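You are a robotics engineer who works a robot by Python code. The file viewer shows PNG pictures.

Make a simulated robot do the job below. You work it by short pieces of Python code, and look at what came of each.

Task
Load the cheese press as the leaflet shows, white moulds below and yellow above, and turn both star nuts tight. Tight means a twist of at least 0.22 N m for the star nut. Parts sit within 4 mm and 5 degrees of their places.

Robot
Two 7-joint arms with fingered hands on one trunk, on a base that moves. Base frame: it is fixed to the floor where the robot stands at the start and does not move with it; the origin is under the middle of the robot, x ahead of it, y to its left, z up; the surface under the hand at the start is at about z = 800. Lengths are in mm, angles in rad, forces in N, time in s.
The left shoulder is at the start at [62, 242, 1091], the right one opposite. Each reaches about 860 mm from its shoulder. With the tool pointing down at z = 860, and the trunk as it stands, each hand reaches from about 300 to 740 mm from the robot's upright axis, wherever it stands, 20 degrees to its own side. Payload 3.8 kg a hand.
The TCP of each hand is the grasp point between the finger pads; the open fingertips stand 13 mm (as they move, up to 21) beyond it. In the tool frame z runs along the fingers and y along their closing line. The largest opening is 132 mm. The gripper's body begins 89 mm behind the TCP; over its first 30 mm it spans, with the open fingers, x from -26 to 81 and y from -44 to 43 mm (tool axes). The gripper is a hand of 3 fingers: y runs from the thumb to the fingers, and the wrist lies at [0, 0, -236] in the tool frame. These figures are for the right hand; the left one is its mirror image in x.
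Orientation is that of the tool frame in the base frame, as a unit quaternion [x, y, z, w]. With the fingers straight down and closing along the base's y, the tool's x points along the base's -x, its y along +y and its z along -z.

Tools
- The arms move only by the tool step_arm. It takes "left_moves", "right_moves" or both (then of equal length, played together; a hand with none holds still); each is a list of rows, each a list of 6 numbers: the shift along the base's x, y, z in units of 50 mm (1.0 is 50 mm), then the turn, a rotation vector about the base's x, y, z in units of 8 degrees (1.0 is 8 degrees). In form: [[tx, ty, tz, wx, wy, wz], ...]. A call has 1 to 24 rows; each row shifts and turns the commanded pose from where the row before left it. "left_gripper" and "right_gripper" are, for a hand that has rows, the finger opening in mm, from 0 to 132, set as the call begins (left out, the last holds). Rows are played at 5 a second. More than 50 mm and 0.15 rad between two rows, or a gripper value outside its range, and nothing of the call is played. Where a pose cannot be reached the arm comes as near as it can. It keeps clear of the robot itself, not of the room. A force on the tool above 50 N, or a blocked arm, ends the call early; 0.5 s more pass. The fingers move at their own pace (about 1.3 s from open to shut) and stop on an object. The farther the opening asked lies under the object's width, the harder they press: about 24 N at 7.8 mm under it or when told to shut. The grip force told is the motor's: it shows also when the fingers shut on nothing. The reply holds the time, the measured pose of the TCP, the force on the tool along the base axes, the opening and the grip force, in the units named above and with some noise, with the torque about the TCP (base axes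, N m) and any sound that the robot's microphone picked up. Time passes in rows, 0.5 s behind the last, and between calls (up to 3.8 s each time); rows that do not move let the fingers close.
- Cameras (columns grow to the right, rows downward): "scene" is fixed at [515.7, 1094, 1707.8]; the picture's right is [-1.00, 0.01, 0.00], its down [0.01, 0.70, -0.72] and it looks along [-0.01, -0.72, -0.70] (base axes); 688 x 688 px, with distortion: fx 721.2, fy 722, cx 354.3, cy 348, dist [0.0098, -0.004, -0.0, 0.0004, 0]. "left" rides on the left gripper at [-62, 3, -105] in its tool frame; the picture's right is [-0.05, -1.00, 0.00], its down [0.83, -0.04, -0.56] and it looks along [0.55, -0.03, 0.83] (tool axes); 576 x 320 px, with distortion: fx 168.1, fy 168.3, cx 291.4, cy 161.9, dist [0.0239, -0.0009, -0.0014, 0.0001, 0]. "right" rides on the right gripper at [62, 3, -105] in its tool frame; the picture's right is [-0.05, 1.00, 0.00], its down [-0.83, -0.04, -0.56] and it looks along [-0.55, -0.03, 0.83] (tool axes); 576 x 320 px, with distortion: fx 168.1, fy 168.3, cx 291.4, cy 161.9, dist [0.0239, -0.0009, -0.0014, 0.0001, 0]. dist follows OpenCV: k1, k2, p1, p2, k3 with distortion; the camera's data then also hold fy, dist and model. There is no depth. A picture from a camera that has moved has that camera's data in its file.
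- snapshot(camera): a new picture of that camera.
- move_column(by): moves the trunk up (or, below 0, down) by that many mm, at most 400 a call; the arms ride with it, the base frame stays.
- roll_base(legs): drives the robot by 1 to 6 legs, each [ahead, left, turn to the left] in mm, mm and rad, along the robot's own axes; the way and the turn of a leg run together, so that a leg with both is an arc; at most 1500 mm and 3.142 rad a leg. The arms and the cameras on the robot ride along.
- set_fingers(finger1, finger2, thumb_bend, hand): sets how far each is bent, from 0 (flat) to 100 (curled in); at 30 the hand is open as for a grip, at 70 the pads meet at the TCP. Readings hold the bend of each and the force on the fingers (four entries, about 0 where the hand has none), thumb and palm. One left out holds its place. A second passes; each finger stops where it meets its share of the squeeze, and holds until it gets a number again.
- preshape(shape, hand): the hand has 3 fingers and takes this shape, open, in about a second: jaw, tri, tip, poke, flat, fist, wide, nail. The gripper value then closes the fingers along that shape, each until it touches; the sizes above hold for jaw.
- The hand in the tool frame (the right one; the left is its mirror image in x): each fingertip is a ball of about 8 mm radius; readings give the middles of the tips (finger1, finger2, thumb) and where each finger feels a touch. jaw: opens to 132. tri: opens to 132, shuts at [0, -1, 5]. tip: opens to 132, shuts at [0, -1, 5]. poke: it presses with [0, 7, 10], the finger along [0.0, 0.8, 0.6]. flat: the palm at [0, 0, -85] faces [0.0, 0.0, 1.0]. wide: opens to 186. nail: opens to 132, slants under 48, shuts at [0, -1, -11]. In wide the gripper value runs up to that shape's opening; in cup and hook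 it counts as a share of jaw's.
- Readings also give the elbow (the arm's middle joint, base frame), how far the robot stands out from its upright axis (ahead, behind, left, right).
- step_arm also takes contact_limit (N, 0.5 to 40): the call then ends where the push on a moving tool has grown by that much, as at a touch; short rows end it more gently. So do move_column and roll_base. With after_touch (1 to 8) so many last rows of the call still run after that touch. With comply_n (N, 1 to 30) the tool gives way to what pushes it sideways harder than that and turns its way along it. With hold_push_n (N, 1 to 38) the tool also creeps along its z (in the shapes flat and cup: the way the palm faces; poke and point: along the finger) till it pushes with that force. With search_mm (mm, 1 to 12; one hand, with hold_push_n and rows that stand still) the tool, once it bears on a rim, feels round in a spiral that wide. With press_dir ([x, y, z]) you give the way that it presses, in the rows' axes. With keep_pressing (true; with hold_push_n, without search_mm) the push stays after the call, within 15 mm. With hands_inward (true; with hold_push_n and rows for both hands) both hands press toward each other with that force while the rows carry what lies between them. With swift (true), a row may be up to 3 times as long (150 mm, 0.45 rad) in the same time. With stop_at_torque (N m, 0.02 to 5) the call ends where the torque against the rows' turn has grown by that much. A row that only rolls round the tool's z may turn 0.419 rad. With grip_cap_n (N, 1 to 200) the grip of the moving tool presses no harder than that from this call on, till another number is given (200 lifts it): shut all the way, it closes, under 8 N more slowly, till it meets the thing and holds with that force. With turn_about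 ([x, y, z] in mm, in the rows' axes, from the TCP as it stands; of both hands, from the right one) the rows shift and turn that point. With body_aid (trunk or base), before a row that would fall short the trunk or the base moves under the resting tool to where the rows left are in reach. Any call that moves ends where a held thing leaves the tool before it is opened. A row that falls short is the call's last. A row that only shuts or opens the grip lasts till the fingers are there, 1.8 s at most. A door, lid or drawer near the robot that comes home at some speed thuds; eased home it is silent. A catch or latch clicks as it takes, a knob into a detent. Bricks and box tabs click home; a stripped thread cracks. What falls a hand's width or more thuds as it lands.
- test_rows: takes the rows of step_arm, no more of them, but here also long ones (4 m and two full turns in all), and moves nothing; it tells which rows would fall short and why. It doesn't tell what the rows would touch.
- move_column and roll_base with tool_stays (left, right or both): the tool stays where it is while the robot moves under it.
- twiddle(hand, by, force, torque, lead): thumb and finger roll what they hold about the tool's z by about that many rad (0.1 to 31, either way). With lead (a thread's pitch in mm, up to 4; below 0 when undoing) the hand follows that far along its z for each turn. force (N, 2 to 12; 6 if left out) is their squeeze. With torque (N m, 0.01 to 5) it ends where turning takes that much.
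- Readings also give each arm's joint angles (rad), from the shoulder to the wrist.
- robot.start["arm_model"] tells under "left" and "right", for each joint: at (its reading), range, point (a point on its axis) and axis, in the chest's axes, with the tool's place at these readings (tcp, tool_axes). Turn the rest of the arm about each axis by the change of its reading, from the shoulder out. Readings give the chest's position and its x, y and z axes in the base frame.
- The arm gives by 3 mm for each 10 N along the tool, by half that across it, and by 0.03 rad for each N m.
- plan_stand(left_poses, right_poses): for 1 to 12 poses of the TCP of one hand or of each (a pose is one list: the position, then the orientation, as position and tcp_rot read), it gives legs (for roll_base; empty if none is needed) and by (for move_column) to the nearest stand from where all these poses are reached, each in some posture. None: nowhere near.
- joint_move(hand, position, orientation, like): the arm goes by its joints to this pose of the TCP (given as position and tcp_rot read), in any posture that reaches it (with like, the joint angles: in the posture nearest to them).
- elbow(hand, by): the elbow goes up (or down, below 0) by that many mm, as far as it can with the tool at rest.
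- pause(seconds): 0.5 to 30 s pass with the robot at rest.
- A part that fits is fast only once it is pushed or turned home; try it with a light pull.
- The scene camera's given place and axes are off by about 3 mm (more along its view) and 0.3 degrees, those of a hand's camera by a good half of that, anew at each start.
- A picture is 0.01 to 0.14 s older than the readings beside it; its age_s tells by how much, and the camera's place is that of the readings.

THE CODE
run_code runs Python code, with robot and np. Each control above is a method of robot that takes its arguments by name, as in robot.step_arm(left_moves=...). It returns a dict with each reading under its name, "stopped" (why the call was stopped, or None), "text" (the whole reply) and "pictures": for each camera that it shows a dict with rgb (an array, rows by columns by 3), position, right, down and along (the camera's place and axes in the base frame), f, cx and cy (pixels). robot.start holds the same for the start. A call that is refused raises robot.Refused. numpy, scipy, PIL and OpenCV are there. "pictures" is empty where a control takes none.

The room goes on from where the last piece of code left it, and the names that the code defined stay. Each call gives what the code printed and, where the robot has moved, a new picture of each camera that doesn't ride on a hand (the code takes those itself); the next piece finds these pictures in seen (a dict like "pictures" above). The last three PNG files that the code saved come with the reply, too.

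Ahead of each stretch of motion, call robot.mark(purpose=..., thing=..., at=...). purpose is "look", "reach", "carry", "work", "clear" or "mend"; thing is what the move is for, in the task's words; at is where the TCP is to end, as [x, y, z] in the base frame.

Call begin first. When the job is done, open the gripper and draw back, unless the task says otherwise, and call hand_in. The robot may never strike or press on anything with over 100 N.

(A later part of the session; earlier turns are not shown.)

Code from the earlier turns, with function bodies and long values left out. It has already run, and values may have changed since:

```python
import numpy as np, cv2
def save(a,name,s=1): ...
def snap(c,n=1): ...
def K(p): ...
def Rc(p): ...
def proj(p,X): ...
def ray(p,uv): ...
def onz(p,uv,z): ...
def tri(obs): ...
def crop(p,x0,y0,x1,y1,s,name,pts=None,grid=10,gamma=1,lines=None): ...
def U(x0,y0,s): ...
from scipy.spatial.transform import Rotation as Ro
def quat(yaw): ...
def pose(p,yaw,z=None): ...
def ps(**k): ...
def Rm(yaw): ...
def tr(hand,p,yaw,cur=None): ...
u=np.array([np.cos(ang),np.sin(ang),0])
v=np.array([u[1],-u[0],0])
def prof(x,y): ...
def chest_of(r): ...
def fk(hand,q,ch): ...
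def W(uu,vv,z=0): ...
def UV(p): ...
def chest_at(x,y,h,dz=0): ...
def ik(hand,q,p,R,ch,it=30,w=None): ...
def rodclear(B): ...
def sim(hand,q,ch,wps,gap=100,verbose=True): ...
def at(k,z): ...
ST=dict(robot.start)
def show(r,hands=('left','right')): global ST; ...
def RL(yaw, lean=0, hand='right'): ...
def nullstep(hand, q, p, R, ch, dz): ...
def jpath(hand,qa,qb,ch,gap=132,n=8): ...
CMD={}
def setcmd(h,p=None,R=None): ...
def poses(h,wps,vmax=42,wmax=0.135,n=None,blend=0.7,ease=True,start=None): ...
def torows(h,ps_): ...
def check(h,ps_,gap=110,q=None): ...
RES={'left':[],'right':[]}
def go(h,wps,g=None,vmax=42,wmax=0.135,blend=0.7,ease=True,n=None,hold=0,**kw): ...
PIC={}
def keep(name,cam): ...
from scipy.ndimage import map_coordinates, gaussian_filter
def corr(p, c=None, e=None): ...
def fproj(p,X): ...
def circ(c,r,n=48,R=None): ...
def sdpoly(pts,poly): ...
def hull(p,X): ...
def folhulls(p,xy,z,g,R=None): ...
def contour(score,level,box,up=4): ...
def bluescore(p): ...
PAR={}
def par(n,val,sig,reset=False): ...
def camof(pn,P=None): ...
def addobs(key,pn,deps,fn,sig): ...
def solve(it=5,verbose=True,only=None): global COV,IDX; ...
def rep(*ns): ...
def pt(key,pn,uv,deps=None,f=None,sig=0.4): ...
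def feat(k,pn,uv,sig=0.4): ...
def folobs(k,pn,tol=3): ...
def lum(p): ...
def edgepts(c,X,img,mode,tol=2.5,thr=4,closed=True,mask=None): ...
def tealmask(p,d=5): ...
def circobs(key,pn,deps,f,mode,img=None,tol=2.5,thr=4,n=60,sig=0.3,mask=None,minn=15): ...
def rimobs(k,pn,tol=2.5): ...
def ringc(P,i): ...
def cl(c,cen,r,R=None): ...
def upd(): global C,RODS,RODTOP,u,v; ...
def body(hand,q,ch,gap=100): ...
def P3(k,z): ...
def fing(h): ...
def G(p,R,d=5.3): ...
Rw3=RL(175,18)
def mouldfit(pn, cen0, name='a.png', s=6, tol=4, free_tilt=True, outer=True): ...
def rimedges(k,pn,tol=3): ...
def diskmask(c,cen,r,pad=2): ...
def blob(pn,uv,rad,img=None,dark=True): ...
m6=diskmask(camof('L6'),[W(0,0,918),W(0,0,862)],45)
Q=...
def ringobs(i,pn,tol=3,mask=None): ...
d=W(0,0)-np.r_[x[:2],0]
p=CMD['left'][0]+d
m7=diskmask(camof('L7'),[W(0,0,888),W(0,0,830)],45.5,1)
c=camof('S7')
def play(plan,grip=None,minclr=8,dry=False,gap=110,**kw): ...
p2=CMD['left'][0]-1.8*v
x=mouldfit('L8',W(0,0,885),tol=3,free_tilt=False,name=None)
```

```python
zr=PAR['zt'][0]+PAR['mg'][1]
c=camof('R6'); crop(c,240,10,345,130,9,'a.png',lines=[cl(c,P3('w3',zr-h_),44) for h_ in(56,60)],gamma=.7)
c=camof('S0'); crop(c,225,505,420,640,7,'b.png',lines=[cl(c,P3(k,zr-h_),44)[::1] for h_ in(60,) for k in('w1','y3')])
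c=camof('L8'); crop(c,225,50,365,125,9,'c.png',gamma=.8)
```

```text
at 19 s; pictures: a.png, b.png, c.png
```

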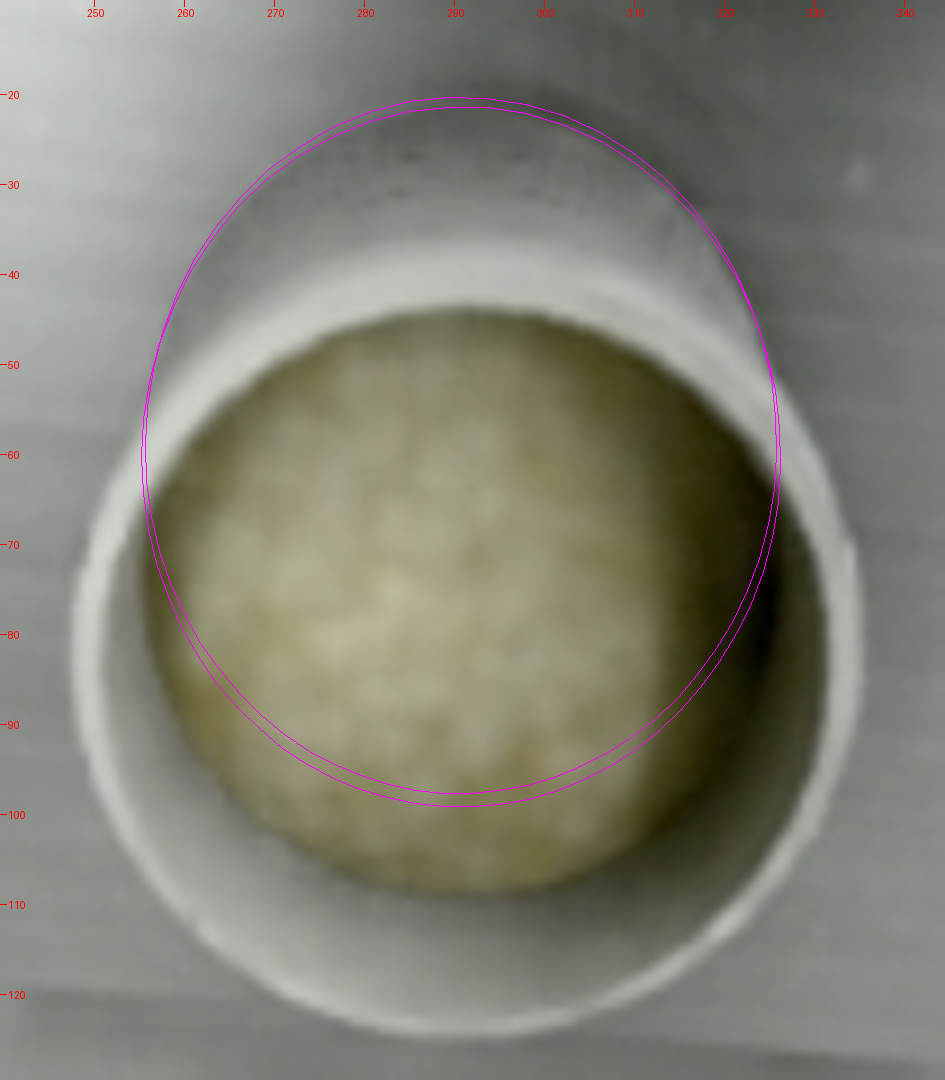

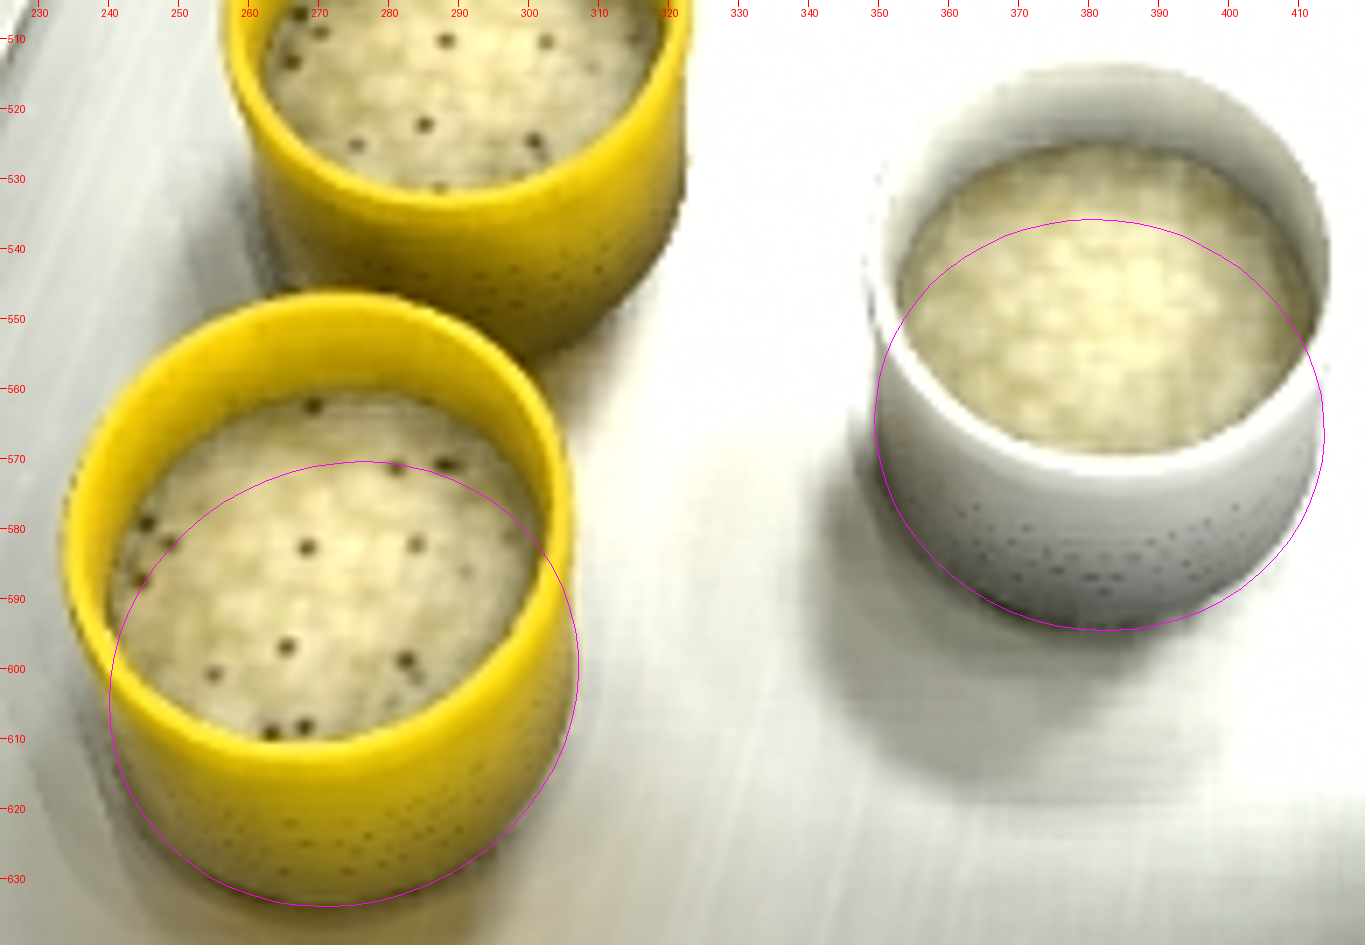

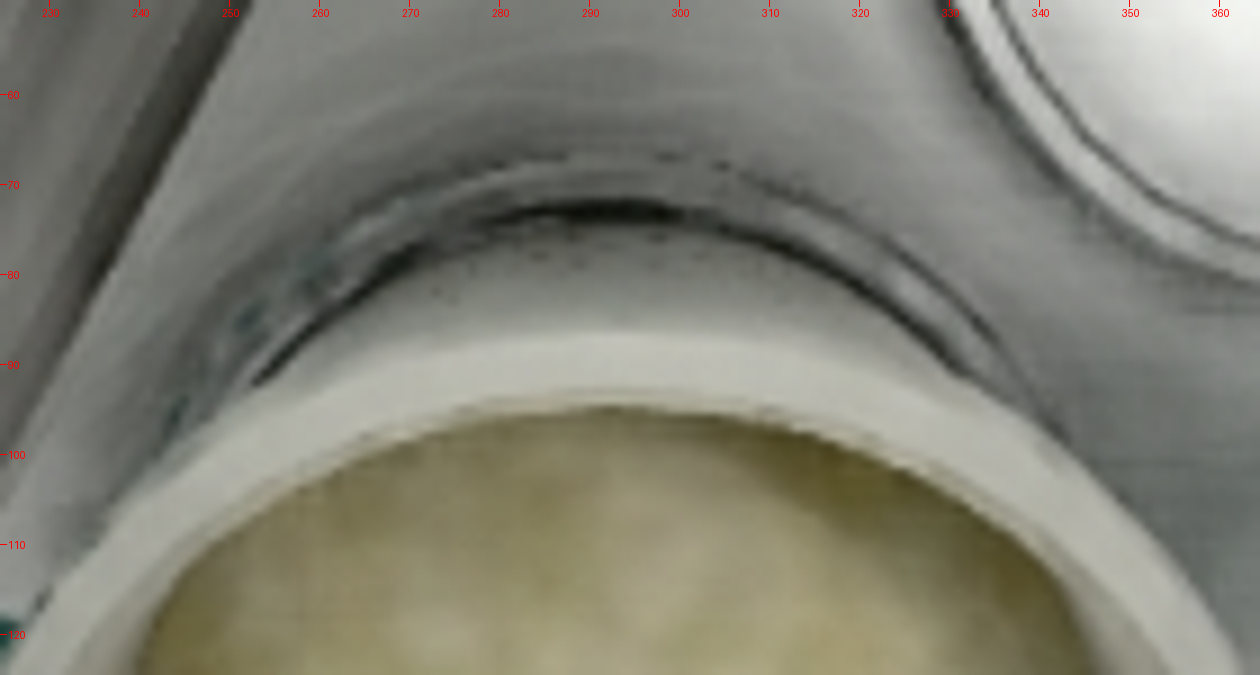

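```python
def hold(h,n=1): return [CMD[h]]*n
pl=hold('left')+poses('left',[(CMD['left'][0]+[0,0,85],None),(W(60,150,1040),150),(W(200,170,1100),195),(W(310,110,1100),240)],blend=0.8)
pr=hold('right')+poses('right',[(G(P3('w3',839),Rw3),Rw3)],vmax=22)
robot.mark(purpose='clear',thing='white mould',at=W(310,110,1100).tolist())
r=play({'left':pl,'right':pr},grip={'left':112})
keep('L9','left'); keep('R9','right'); keep('S9','scene')
x=mouldfit('R9',P3('w3',861),tol=4,free_tilt=False,name='a.png',s=5)
print('grasp pt',(np.array(ST['right_position'])+Rw3.apply([0,0,5.3])).round(1))
save(PIC['L9']['rgb'],'l.png',2)
```

```text
check left: rows 22 err 0.0 clr (41, 'fore-L') margin 0.30 q [2.02, 1.33, -1.7, 1.44, -1.17, 1.58, -0.04] elbow [ 346.  523. 1322.]
  check right: rows 22 err 0.0 clr (231, 'upper-R') margin 0.89 q [1.22, 1.27, -1.35, 1.06, 1.69, -0.92, -1.43] elbow [ 344. -434. 1163.]
t 24.6 stopped: None | base [120.1, 63.4, -0.003] chest [106.9, 63.6, 1177.6]
  left [622.2, 409.8, 1099.2] uv [310.  110.1] yaw 239.8 z [-0.005 -0.003 -1.   ] F [0.8, -0.2, 0.3] M [0.01, 0.04, -0.06] gap 112.3 grip 0.1
    q [1.988, 1.328, -1.658, 1.44, -1.183, 1.593, -0.042] elbow [348.4, 524.4, 1319.1] clr (127, 'finger-L')
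  right [698.7, -459.5, 845.7] uv [-512.   403.2] yaw 174.9 z [ 0.305 -0.031 -0.952] F [0.3, 0.4, 0.3] M [-0.01, -0.02, 0.0] gap 119.5 grip 0.1
    q [1.201, 1.265, -1.321, 1.063, 1.663, -0.935, -1.422] elbow [339.2, -433.6, 1162.1] clr (232, 'upper-R')
  extra: ["left joints allow a turn about the tool's z of: [2.967, -3.142]", "right joints allow a turn about the tool's z of: [4.363, -1.571]"]
    off cmd [ 0.1 -0.  -0.8] [-0.17  0.3  -0.16]
    off cmd [-0.7  0.9  1.7] [-0.22  0.16 -0.14]
rim [ 702.  -459.6  861.5] uv [-511.2  406.4  861.5] tilt deg [0. 0.] res 0.23
grasp pt [ 700.3 -459.6  840.7]
at 25 s; pictures: scene, a.png, l.png
```

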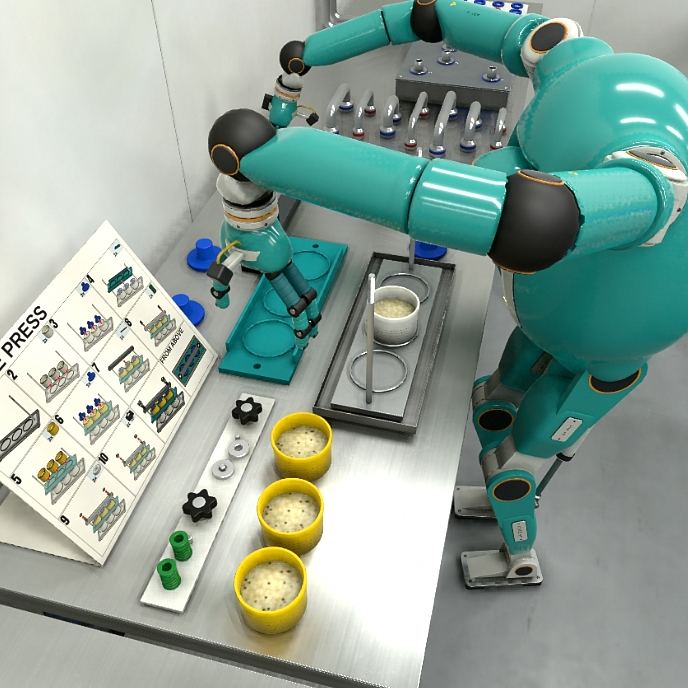

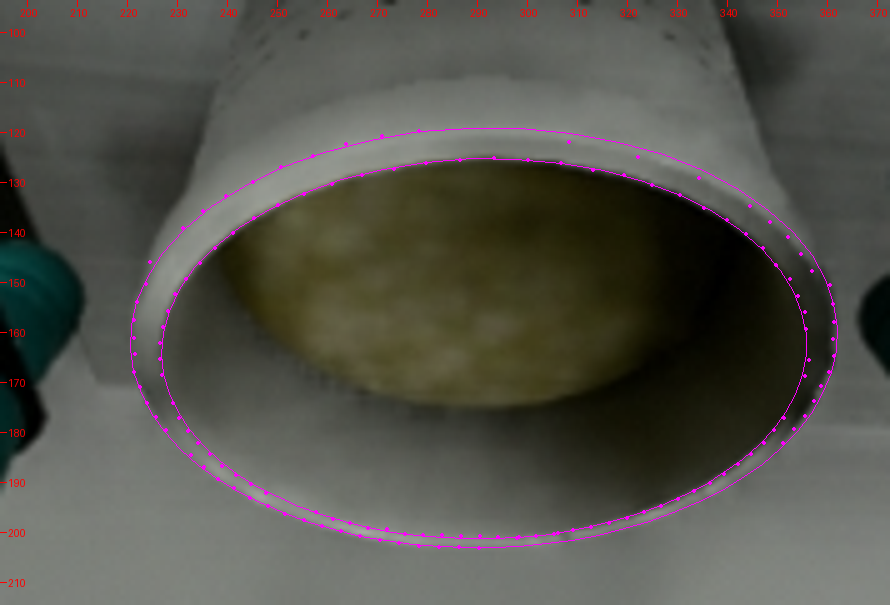

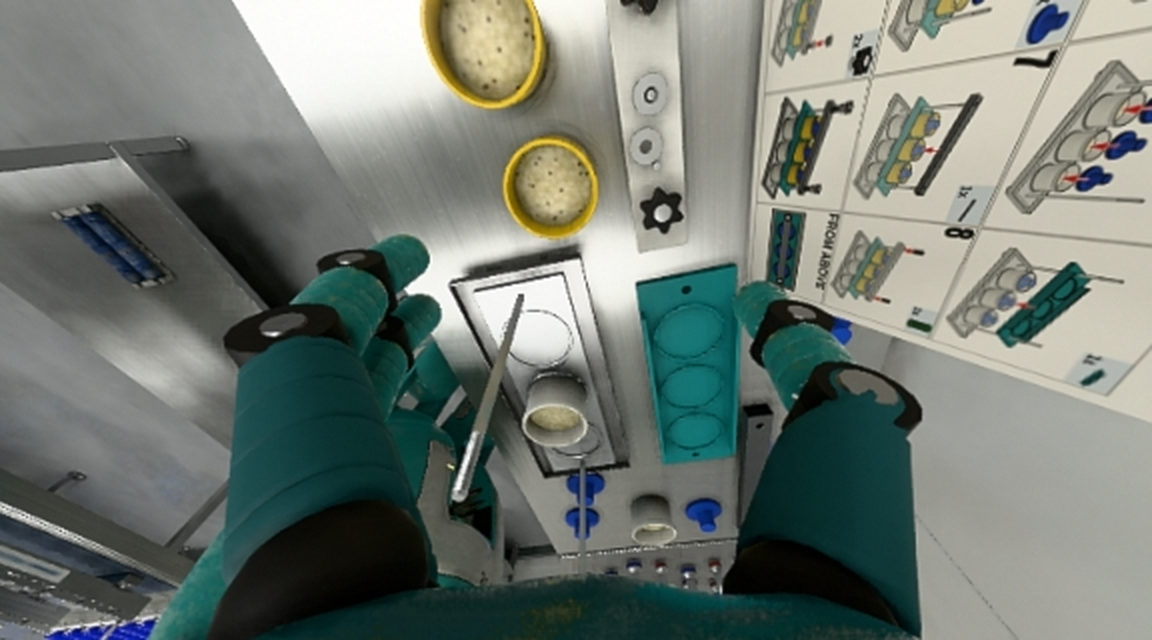

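```python
YAW=np.degrees(np.arctan2(u[1],u[0])); print(YAW)
r=go('right',[(CMD['right'][0],None)],g=72,n=1,grip_cap_n=18); fing('right'); print(r.get('right_touch'))
Rp=RL(YAW+180,18)
robot.mark(purpose='carry',thing='white mould',at=G(W(110,0,867),Rp).tolist())
r=go('right',[(G(P3('w3',915),Rw3),Rw3),(G(W(-330,290,985),Rw3),RL(190,18)),(G(W(-60,170,985),Rp),RL(230,18)),(G(W(95,60,965),Rp),Rp),(G(W(110,0,935),Rp),Rp),(G(W(110,0,895),Rp),Rp)],blend=0.7); fing('right'); print(r.get('right_touch'))
keep('R10','right'); keep('L10','left'); keep('S10','scene')
save(PIC['R10']['rgb'],'r.png',2)
```

```text
75.40453049292938
  check right: rows 1 err 0.0 clr (232, 'upper-R') margin 1.02 q [1.2, 1.26, -1.32, 1.05, 1.67, -0.93, -1.44] elbow [ 343. -433. 1160.]
t 26.2 stopped: None | base [120.1, 63.4, -0.003] chest [106.9, 63.6, 1177.6]
  right [699.9, -458.8, 845.5] uv [-511.   404.2] yaw 174.9 z [ 0.305 -0.031 -0.952] F [-0.5, 0.6, -0.7] M [0.07, 0.01, -0.03] gap 79.6 grip 17.7
    q [1.201, 1.265, -1.321, 1.063, 1.662, -0.935, -1.422] elbow [339.2, -433.6, 1162.1] clr (232, 'upper-R')
  extra: ['left_mean force: [0.03, -0.12, 0.17]', 'right_mean force: [-0.16, 0.3, 0.32]', 'right_touch: [[8.6, 40.9, 5.7], [-10.8, 41.9, 5.0], [-0.7, -45.4, 5.0]]', "right joints allow a turn about the tool's z of: [4.363, -1.571]"]
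    off cmd [0.5 1.6 1.5] [-0.22  0.16 -0.14]
   tips [[12.1, 46.5, 5.4], [-11.8, 47.1, 6.3], [0.3, -52.2, 3.7]] forces [8.8, 9.7, 0.0, 0.0, 18.0, 0.0] bend [47.0, 46.0, 45.0]
[[8.6, 40.9, 5.7], [-10.8, 41.9, 5.0], [-0.7, -45.4, 5.0]]
  check right: rows 23 err 0.0 clr (44, 'fore-R') margin 0.57 q [1.67, 0.27, -1.41, 1.67, 1.34, -1.16, -1.1] elbow [ 469. -124. 1166.]
t 31.2 stopped: None | base [120.1, 63.4, -0.003] chest [106.9, 63.6, 1177.7]
  right [464.0, 244.7, 901.3] uv [110.3  -1.4] yaw 255.4 z [ 0.078  0.3   -0.951] F [0.1, -0.8, -2.7] M [0.0, 0.03, 0.0] gap 78.7 grip 17.6
    q [1.684, 0.262, -1.419, 1.67, 1.353, -1.152, -1.1] elbow [467.6, -123.1, 1166.2] clr (46, 'fore-R')
  extra: ['right_touch: [[8.5, 40.9, 6.7], [-10.7, 42.3, 5.4], [-1.3, -45.7, 4.0]]', "right joints allow a turn about the tool's z of: [4.712, -1.92]"]
    off cmd [-0.8  2.3  1.3] [ 0.05 -0.    0.03]
   tips [[12.1, 46.5, 5.4], [-11.8, 47.1, 6.3], [0.3, -52.2, 3.7]] forces [8.3, 9.7, 0.0, 0.1, 18.2, 0.1] bend [47.0, 46.0, 45.0]
[[8.5, 40.9, 6.7], [-10.7, 42.3, 5.4], [-1.3, -45.7, 4.0]]
at 31 s; pictures: scene, r.png
```

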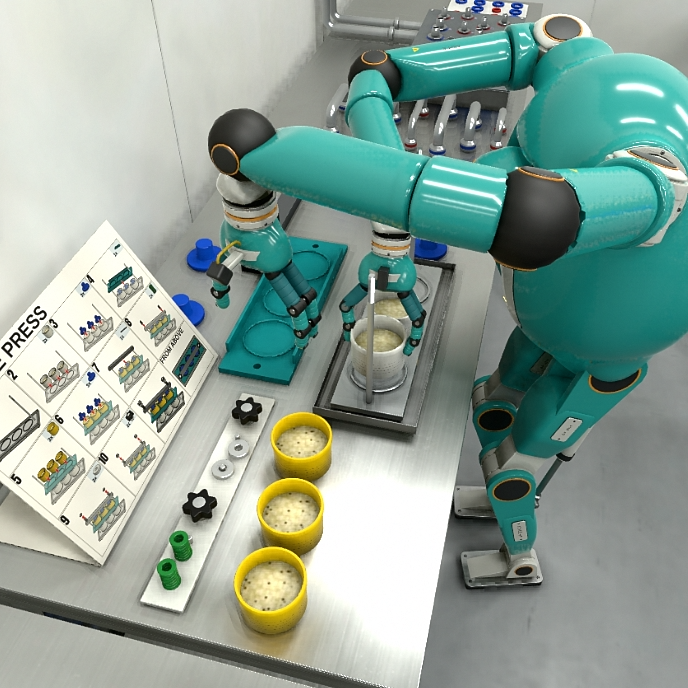

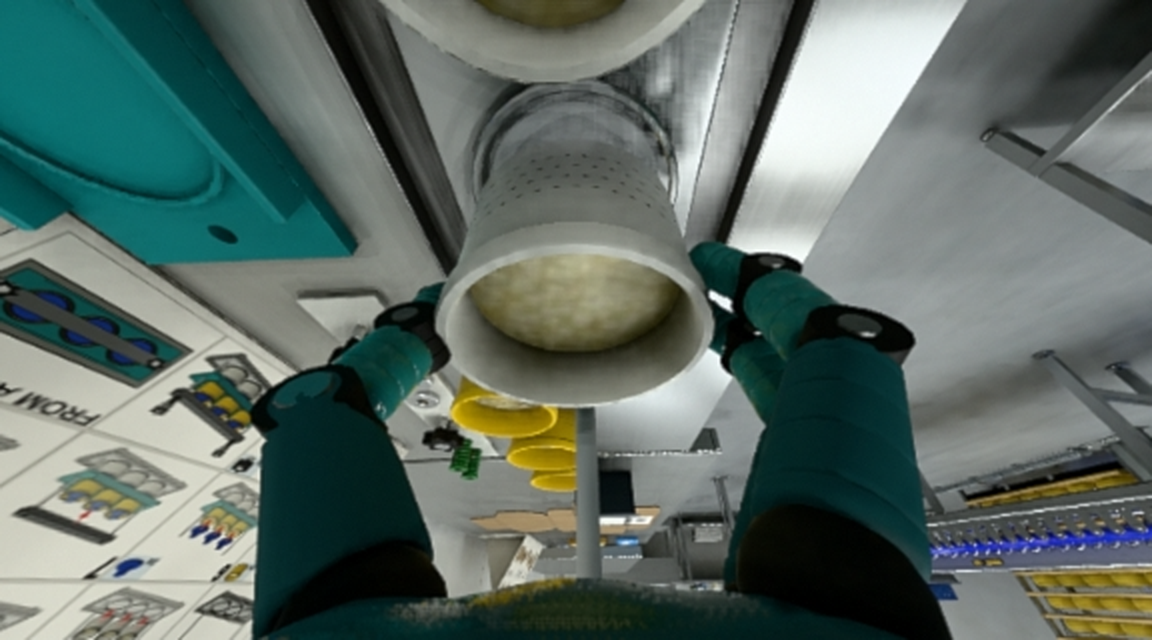

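```python
def gradimg(c):
    a=gaussian_filter(np.log(c['rgb'].astype(float)+12),(0.7,0.7,0)); gy,gx=np.gradient(a,axis=(0,1)); return gx,gy
def edgescore(c,X,gx,gy,cap=.06):
    uv=fproj(c,X); t=np.roll(uv,-1,0)-np.roll(uv,1,0); t/=np.linalg.norm(t,axis=1)[:,None]
    s=0
    for k in range(3): s=s+(map_coordinates(gx[...,k],uv.T[::-1],order=1)*t[:,1]-map_coordinates(gy[...,k],uv.T[::-1],order=1)*t[:,0])**2
    return np.tanh(np.sqrt(s/3)/cap).mean()
def mouldsearch(pn,cen0,rng=(4,4,4),**kw):
    c=camof(pn); gx,gy=gradimg(c); best=(-1,None)
    for dx in np.arange(-rng[0],rng[0]+.1,1):
        for dy in np.arange(-rng[1],rng[1]+.1,1):
            for dz in np.arange(-rng[2],rng[2]+.1,1):
                p=np.array(cen0)+[dx,dy,dz]; s=sum(edgescore(c,circ(p,r_,60),gx,gy) for r_ in PAR['mo'])
                if s>best[0]: best=(s,p)
    return mouldfit(pn,best[1],tol=2,**kw)
PAR['m2']=np.zeros(2); del PAR['m2']
par('m2',W(0,0)[:2],3); par('zm',889,3)
def placedrim(k,pn,z='zm',tol=2):
    c=camof(pn); dist=np.linalg.norm(np.r_[PAR[k],PAR[z]]-c['position']); w=max(1.3,2.6*c['f']/dist)
    return circobs(k,pn,[k,'mg',z],lambda P:(np.r_[P[k],P[z]],P['mg'][0]),('ridge',w),tol=tol,mask=tealmask(c))
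m10=diskmask(camof('R10'),[W(110,0,917),W(110,0,857)],45.5,2)|diskmask(camof('R10'),[W(0,0,889),W(0,0,829)],45.5,2)
for tol in(3,1.5):
    Q[1]=ringobs(1,'R10',tol,m10); ringobs(1,'L9',tol); placedrim('m2','L9',tol=tol); placedrim('m2','S9',tol=tol)
    for k in('y1','y2','w2'): rimobs(k,'L9',tol)
    for k in('fC',): folobs(k,'L9',tol)
    for k,pn,rad in(('pL','L9',5),('pL','R10',10)): 
        feat(k,pn,blob(pn,fproj(camof(pn),P3(k,PAR['zpl']))[0],rad),.4)
    solve(3)
upd(); rep('rg','zb','zt','zm','m2','rodL','rodR','c_left','c_right','e_R10','e_L9')
x=mouldsearch('R10',W(110,0,917),name='a.png',s=5,free_tilt=False)
x2=mouldsearch('L10',W(110,0,917),name='b.png',s=10,free_tilt=False)
c=camof('R10'); crop(c,215,20,365,150,8,'c.png',pts=Q[1],lines=[cl(c,np.r_[ringc(PAR,1),PAR['zb']+PAR['rg'][2]],PAR['rg'][0]),cl(c,x[:3]-[0,0,60],44)])
```

```text
median res 0.17 worst [(('rodL_top', 'R0'), np.float64(2.24)), (('ring1', 'L9'), np.float64(1.88)), (('tray_c1', 'R0'), np.float64(1.01)), (('base_c2', 'L2'), np.float64(0.97)), (('plate_c', 'R0'), np.float64(0.7)), (('base_c2', 'R2'), np.float64(0.64)), (('base_c2', 'S0'), np.float64(0.63)), (('tray_c1', 'L2'), np.float64(0.63))]
median res 0.16 worst [(('rodL_top', 'R0'), np.float64(2.23)), (('tray_c1', 'R0'), np.float64(1.03)), (('base_c2', 'L2'), np.float64(0.97)), (('plate_c', 'R0'), np.float64(0.71)), (('base_c2', 'R2'), np.float64(0.64)), (('base_c2', 'S0'), np.float64(0.63)), (('tray_c1', 'S0'), np.float64(0.62)), (('tray_c1', 'L2'), np.float64(0.62))]
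rg [ 47.4 109.9   4.6] +- [0.1 0.2 0.8]
zb [828.1] +- [1.2]
zt [804.5] +- [1.]
zm [888.8] +- [1.3]
m2 [437.1 137.5] +- [0.6 1.2]
rodL [482.5 312.2] +- [0.5 0.5]
rodR [392.1 -35.9] +- [0.5 0.6]
c_left [-0.7  0.1  1.6 -1.2  2.  -0.1] +- [0.5 0.7 0.8 1.  1.  1. ]
c_right [ 0.4  0.1 -1.7  0.2  2.3  1.1] +- [0.6 0.8 0.8 1.1 1.  1. ]
e_R10 [ 0.2 -0.4  0.1  0.3  0.3  0.4] +- [0.6 0.6 0.6 1.5 1.4 1.5]
e_L9 [ 0.2  0.3  0.2 -0.6  2.4 -3.6] +- [0.6 0.6 0.5 1.  1.2 1.1]
rim [467.  247.9 917.4] uv [113.7   1.1 917.4] tilt deg [ 0. -0.] res 0.25
rim [464.4 247.7 916.4] uv [112.8  -1.3 916.4] tilt deg [ 0. -0.] res 0.39
at 31 s; pictures: a.png, b.png, c.png
```

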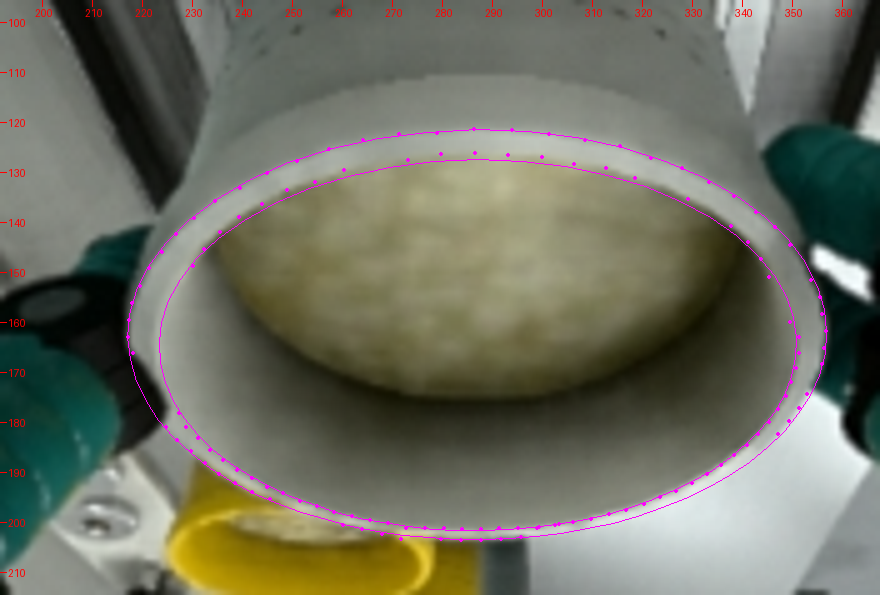

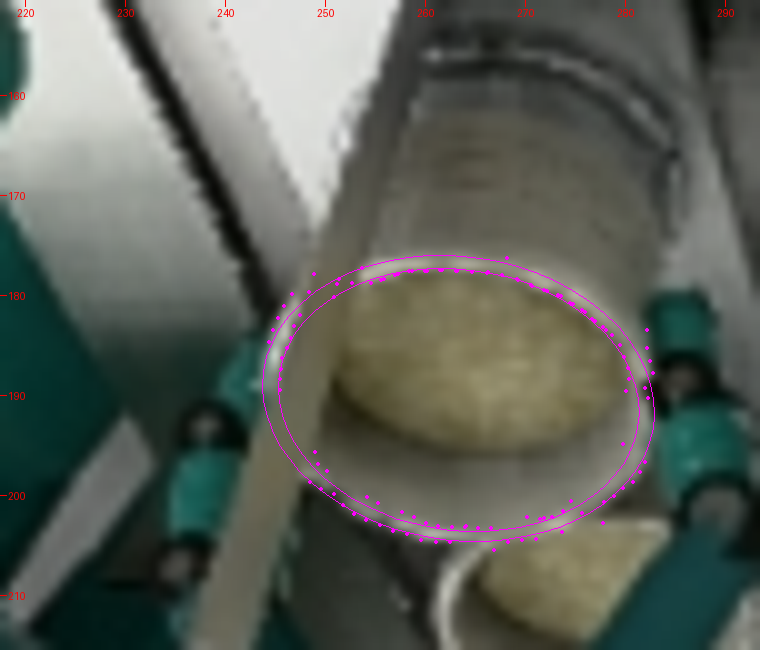

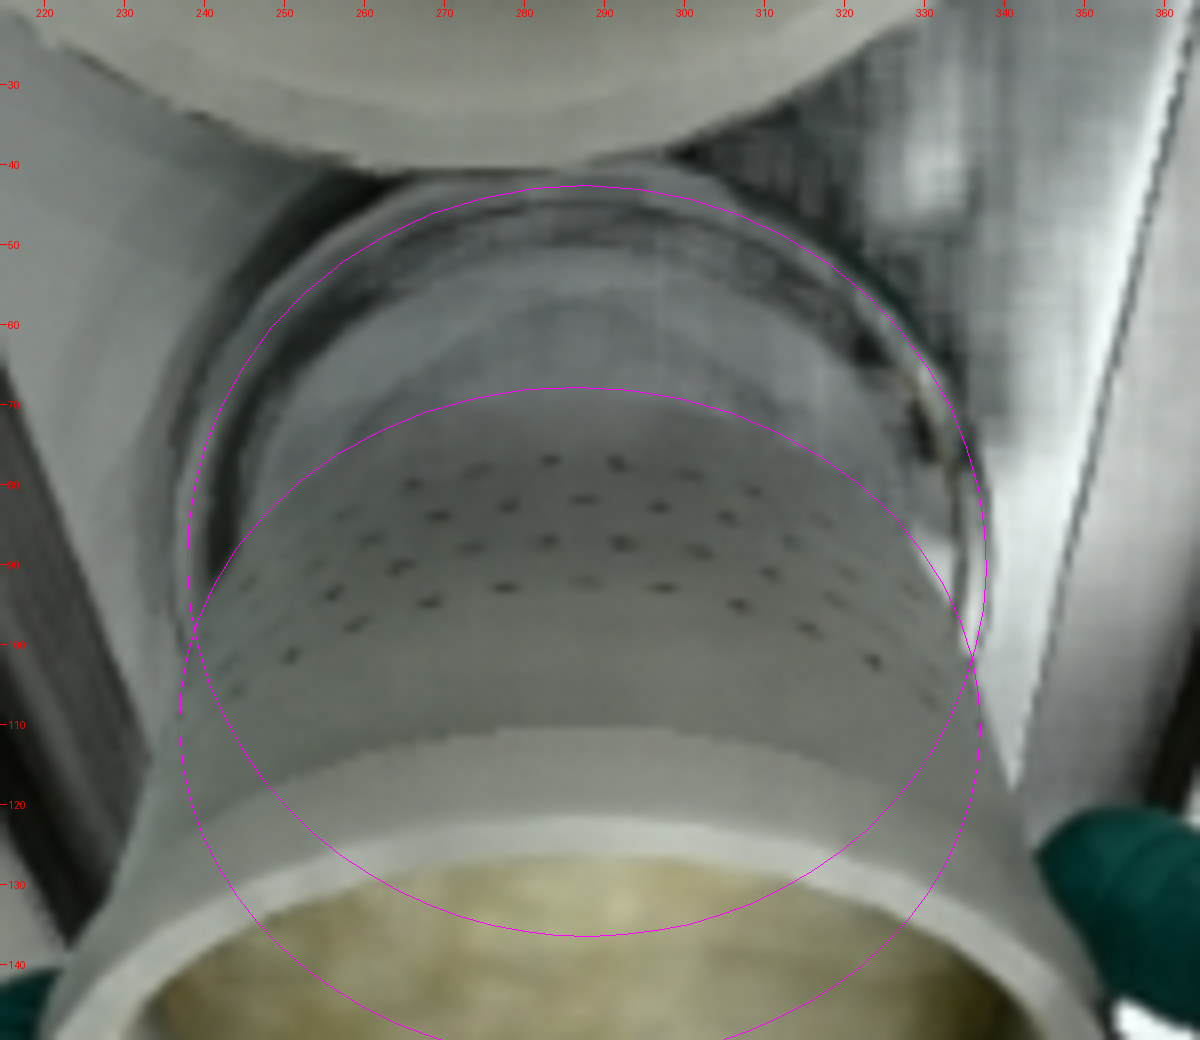

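```python
def setdown(h,d,drop,lim=4,extra=5,fast=8):
    p=CMD[h][0]+d
    return go(h,[(p-[0,0,min(12,drop*.45)],None),(p-[0,0,drop+extra],None)],vmax=fast,blend=0.3,contact_limit=lim)
r=setdown('right',-3.6*u-0.4*v,28.6); fing('right')
keep('R11','right'); x=mouldsearch('R11',W(110,0,889),name=None,free_tilt=False)
c=camof('R11'); crop(c,205,20,375,150,7,'c.png',lines=[cl(c,np.r_[ringc(PAR,1),PAR['zb']+PAR['rg'][2]],PAR['rg'][0])])
```

```text
check right: rows 6 err 0.0 clr (28, 'fore-R') margin 0.66 q [1.63, 0.25, -1.47, 1.66, 1.29, -1.11, -1.09] elbow [ 467. -124. 1149.]
t 33.2 stopped: stopped in row 6 (right hand): the force on the tool changed by as much as was asked; the commanded pose now lies on the row's line, as far along as the tool got | base [120.1, 63.4, -0.003] chest [106.9, 63.6, 1177.7]
  right [463.3, 239.5, 873.9] uv [104.6  -0.3] yaw 255.5 z [ 0.079  0.296 -0.952] F [-1.0, 0.1, -2.0] M [-0.05, 0.0, 0.0] gap 78.5 grip 18.6
    q [1.635, 0.253, -1.457, 1.662, 1.302, -1.121, -1.098] elbow [467.3, -123.2, 1152.6] clr (31, 'fore-R')
  extra: ['right_touch: [[8.7, 40.1, 5.8], [-11.4, 40.8, 5.1], [-0.6, -45.7, 3.5]]', "right joints allow a turn about the tool's z of: [4.712, -1.92]", "stopped in row 6 (right hand): the force on the tool changed by as much as was asked; the commanded pose now lies on the row's line, as far along as the tool got"]
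    off cmd [-0.2  0.5  0. ] [-0.2  -0.05  0.01]
   tips [[12.1, 46.5, 5.4], [-11.8, 47.1, 6.3], [0.3, -52.2, 3.7]] forces [8.7, 9.8, 0.0, 0.0, 18.6, 0.1] bend [47.0, 47.0, 45.0]
rim [466.5 243.1 891.1] uv [108.9   1.8 891.1] tilt deg [0. 0.] res 0.23
at 33 s; pictures: scene, c.png
```

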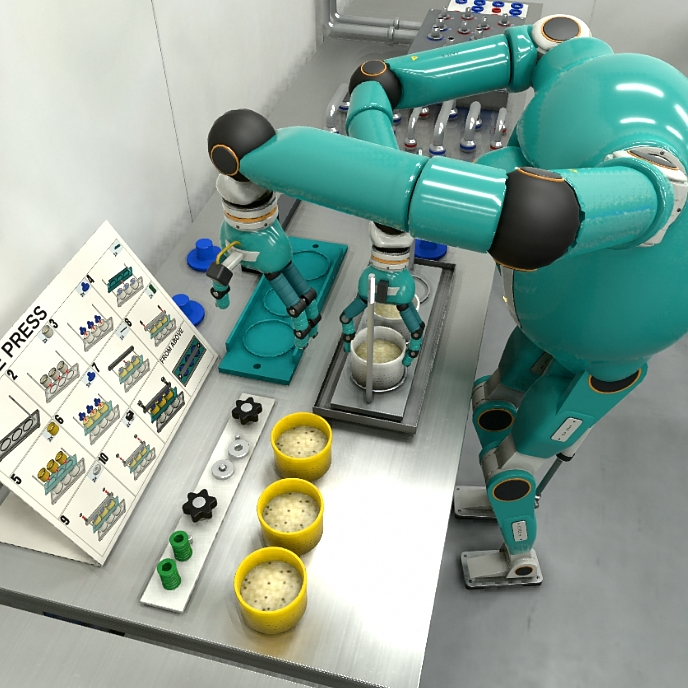

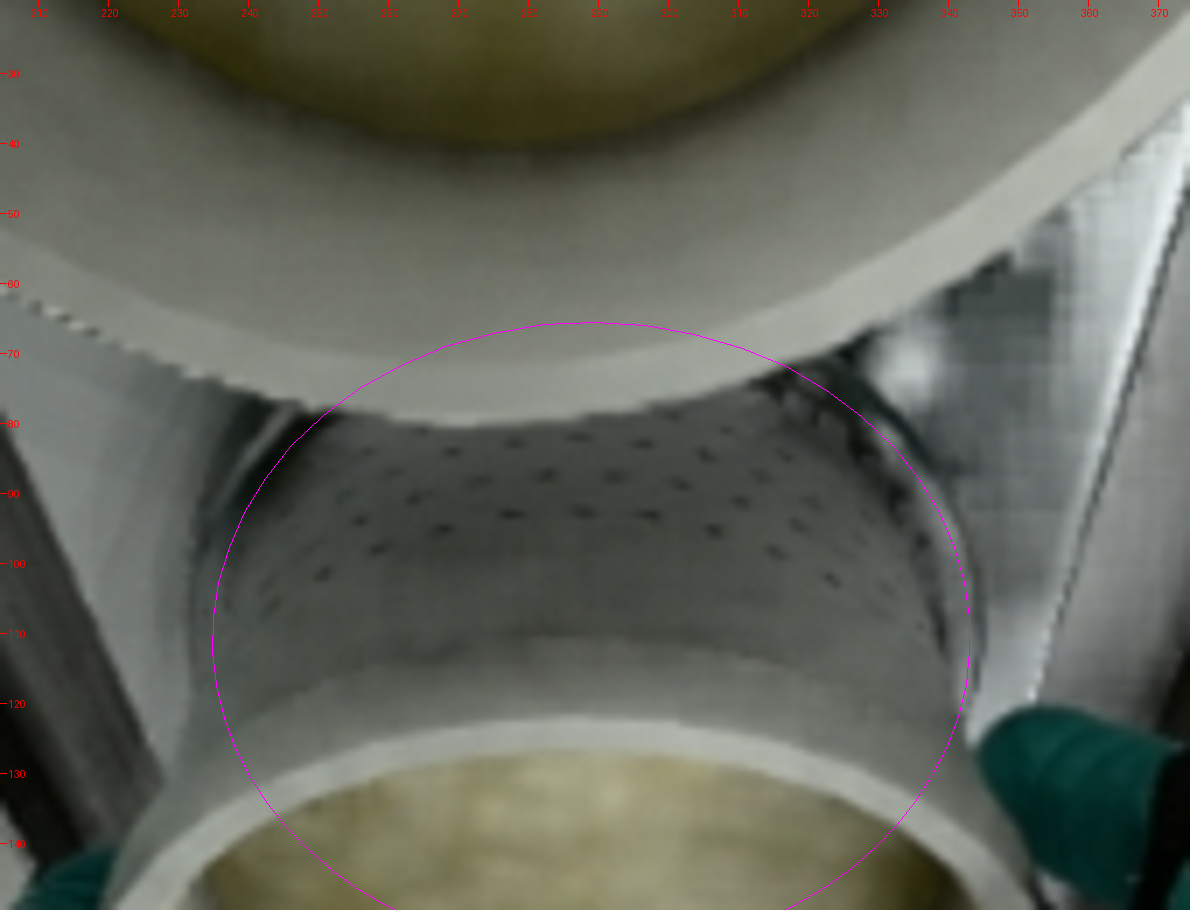

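```python
Rw2=RL(112,18); Rp1=RL(YAW,18)
pr=hold('right')+poses('right',[(CMD['right'][0]+[0,0,75],None),(W(40,130,985),RL(230,18)),(W(-180,190,985),RL(170,18)),(G(P3('w2',950),Rw2),RL(120,18)),(G(P3('w2',905),Rw2),Rw2)],blend=0.8)
em,cl_,q=check('right',pr)
sim('right',q,chest_of(ST),[('w2',G(P3('w2',839),Rw2),Rw2),('up',G(P3('w2',920),Rw2),Rw2),('via',W(-290,170,975),RL(100,18)),('via',W(-125,150,975),RL(85,18)),('r1',G(W(-110,0,940),Rp1),Rp1),('r1',G(W(-110,0,867),Rp1),Rp1)]);
```

```text
check right: rows 23 err 0.0 clr (31, 'fore-R') margin 0.03 q [1.38, 1.57, -1.45, 2.46, 1.23, -1.48, 0.88] elbow [ 281. -466. 1235.]
w2       err   0.0 clr (127, 'cam-R') q [1.25, 1.46, -1.53, 2.38, 1.04, -1.4, 0.94] elbow [ 299. -461. 1199.]
up       err   0.0 clr (127, 'cam-R') q [1.41, 1.59, -1.43, 2.47, 1.28, -1.49, 0.86] elbow [ 276. -467. 1243.]
via      err   0.0 clr (93, 'cam-R') q [1.61, 1.16, -1.36, 2.06, 1.51, -1.72, 1.06] elbow [ 392. -383. 1236.]
via      err   0.0 clr (75, 'finger-R') q [1.73, 0.64, -1.36, 1.65, 1.62, -1.8, 1.45] elbow [ 467. -232. 1221.]
r1       err   0.0 clr (42, 'finger-R') q [1.7, 0.49, -1.36, 1.97, 1.71, -1.76, 2.08] elbow [ 473. -191. 1197.]
r1       err   0.0 clr (17, 'fore-R') q [1.59, 0.44, -1.48, 1.92, 1.55, -1.67, 2.07] elbow [ 471. -187. 1154.]
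at 33 s; pictures: none, as the robot has not moved
```

```python
Rw2=RL(100,18)
pr=hold('right')+poses('right',[(CMD['right'][0]+[0,0,75],None),(W(40,130,985),RL(230,18)),(W(-180,200,985),RL(165,18)),(W(-360,150,965),RL(110,18)),(G(P3('w2',905),Rw2),Rw2)],blend=0.8)
robot.mark(purpose='reach',thing='white mould',at=G(P3('w2',839),Rw2).tolist())
r=play({'right':pr},grip={'right':116})
keep('R12','right'); keep('L12','left'); keep('S12','scene')
x=mouldsearch('R12',P3('w2',861),name=None,free_tilt=False,rng=(3,3,2))
x=mouldsearch('L12',W(110,0,889),name='b.png',free_tilt=False,rng=(3,3,2),s=10)
save(PIC['R12']['rgb'],'r.png',2)
```

```text
check right: rows 26 err 0.0 clr (31, 'fore-R') margin 0.11 q [1.39, 1.53, -1.45, 2.41, 1.3, -1.52, 1.06] elbow [ 292. -461. 1233.]
t 40.7 stopped: None | base [120.1, 63.4, -0.003] chest [107.1, 63.7, 1177.5]
  right [432.7, -279.9, 910.4] uv [-405.8  100.6] yaw 100.1 z [ 0.052 -0.301 -0.952] F [0.2, 0.3, 0.2] M [0.0, 0.0, 0.01] gap 116.7 grip 0.1
    q [1.374, 1.524, -1.428, 2.409, 1.302, -1.527, 1.061] elbow [293.4, -460.3, 1227.3] clr (122, 'cam-R')
  extra: ["right joints allow a turn about the tool's z of: [1.92, -4.014]"]
    off cmd [-0.9  1.6  0.4] [0.17 0.13 0.09]
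rim [ 434.6 -286.6  855.6] uv [-411.8  104.1  855.6] tilt deg [0. 0.] res 0.4
rim [464.9 243.5 887.2] uv [1.089e+02 2.000e-01 8.872e+02] tilt deg [-0.  0.] res 0.34
at 41 s; pictures: scene, b.png, r.png
```

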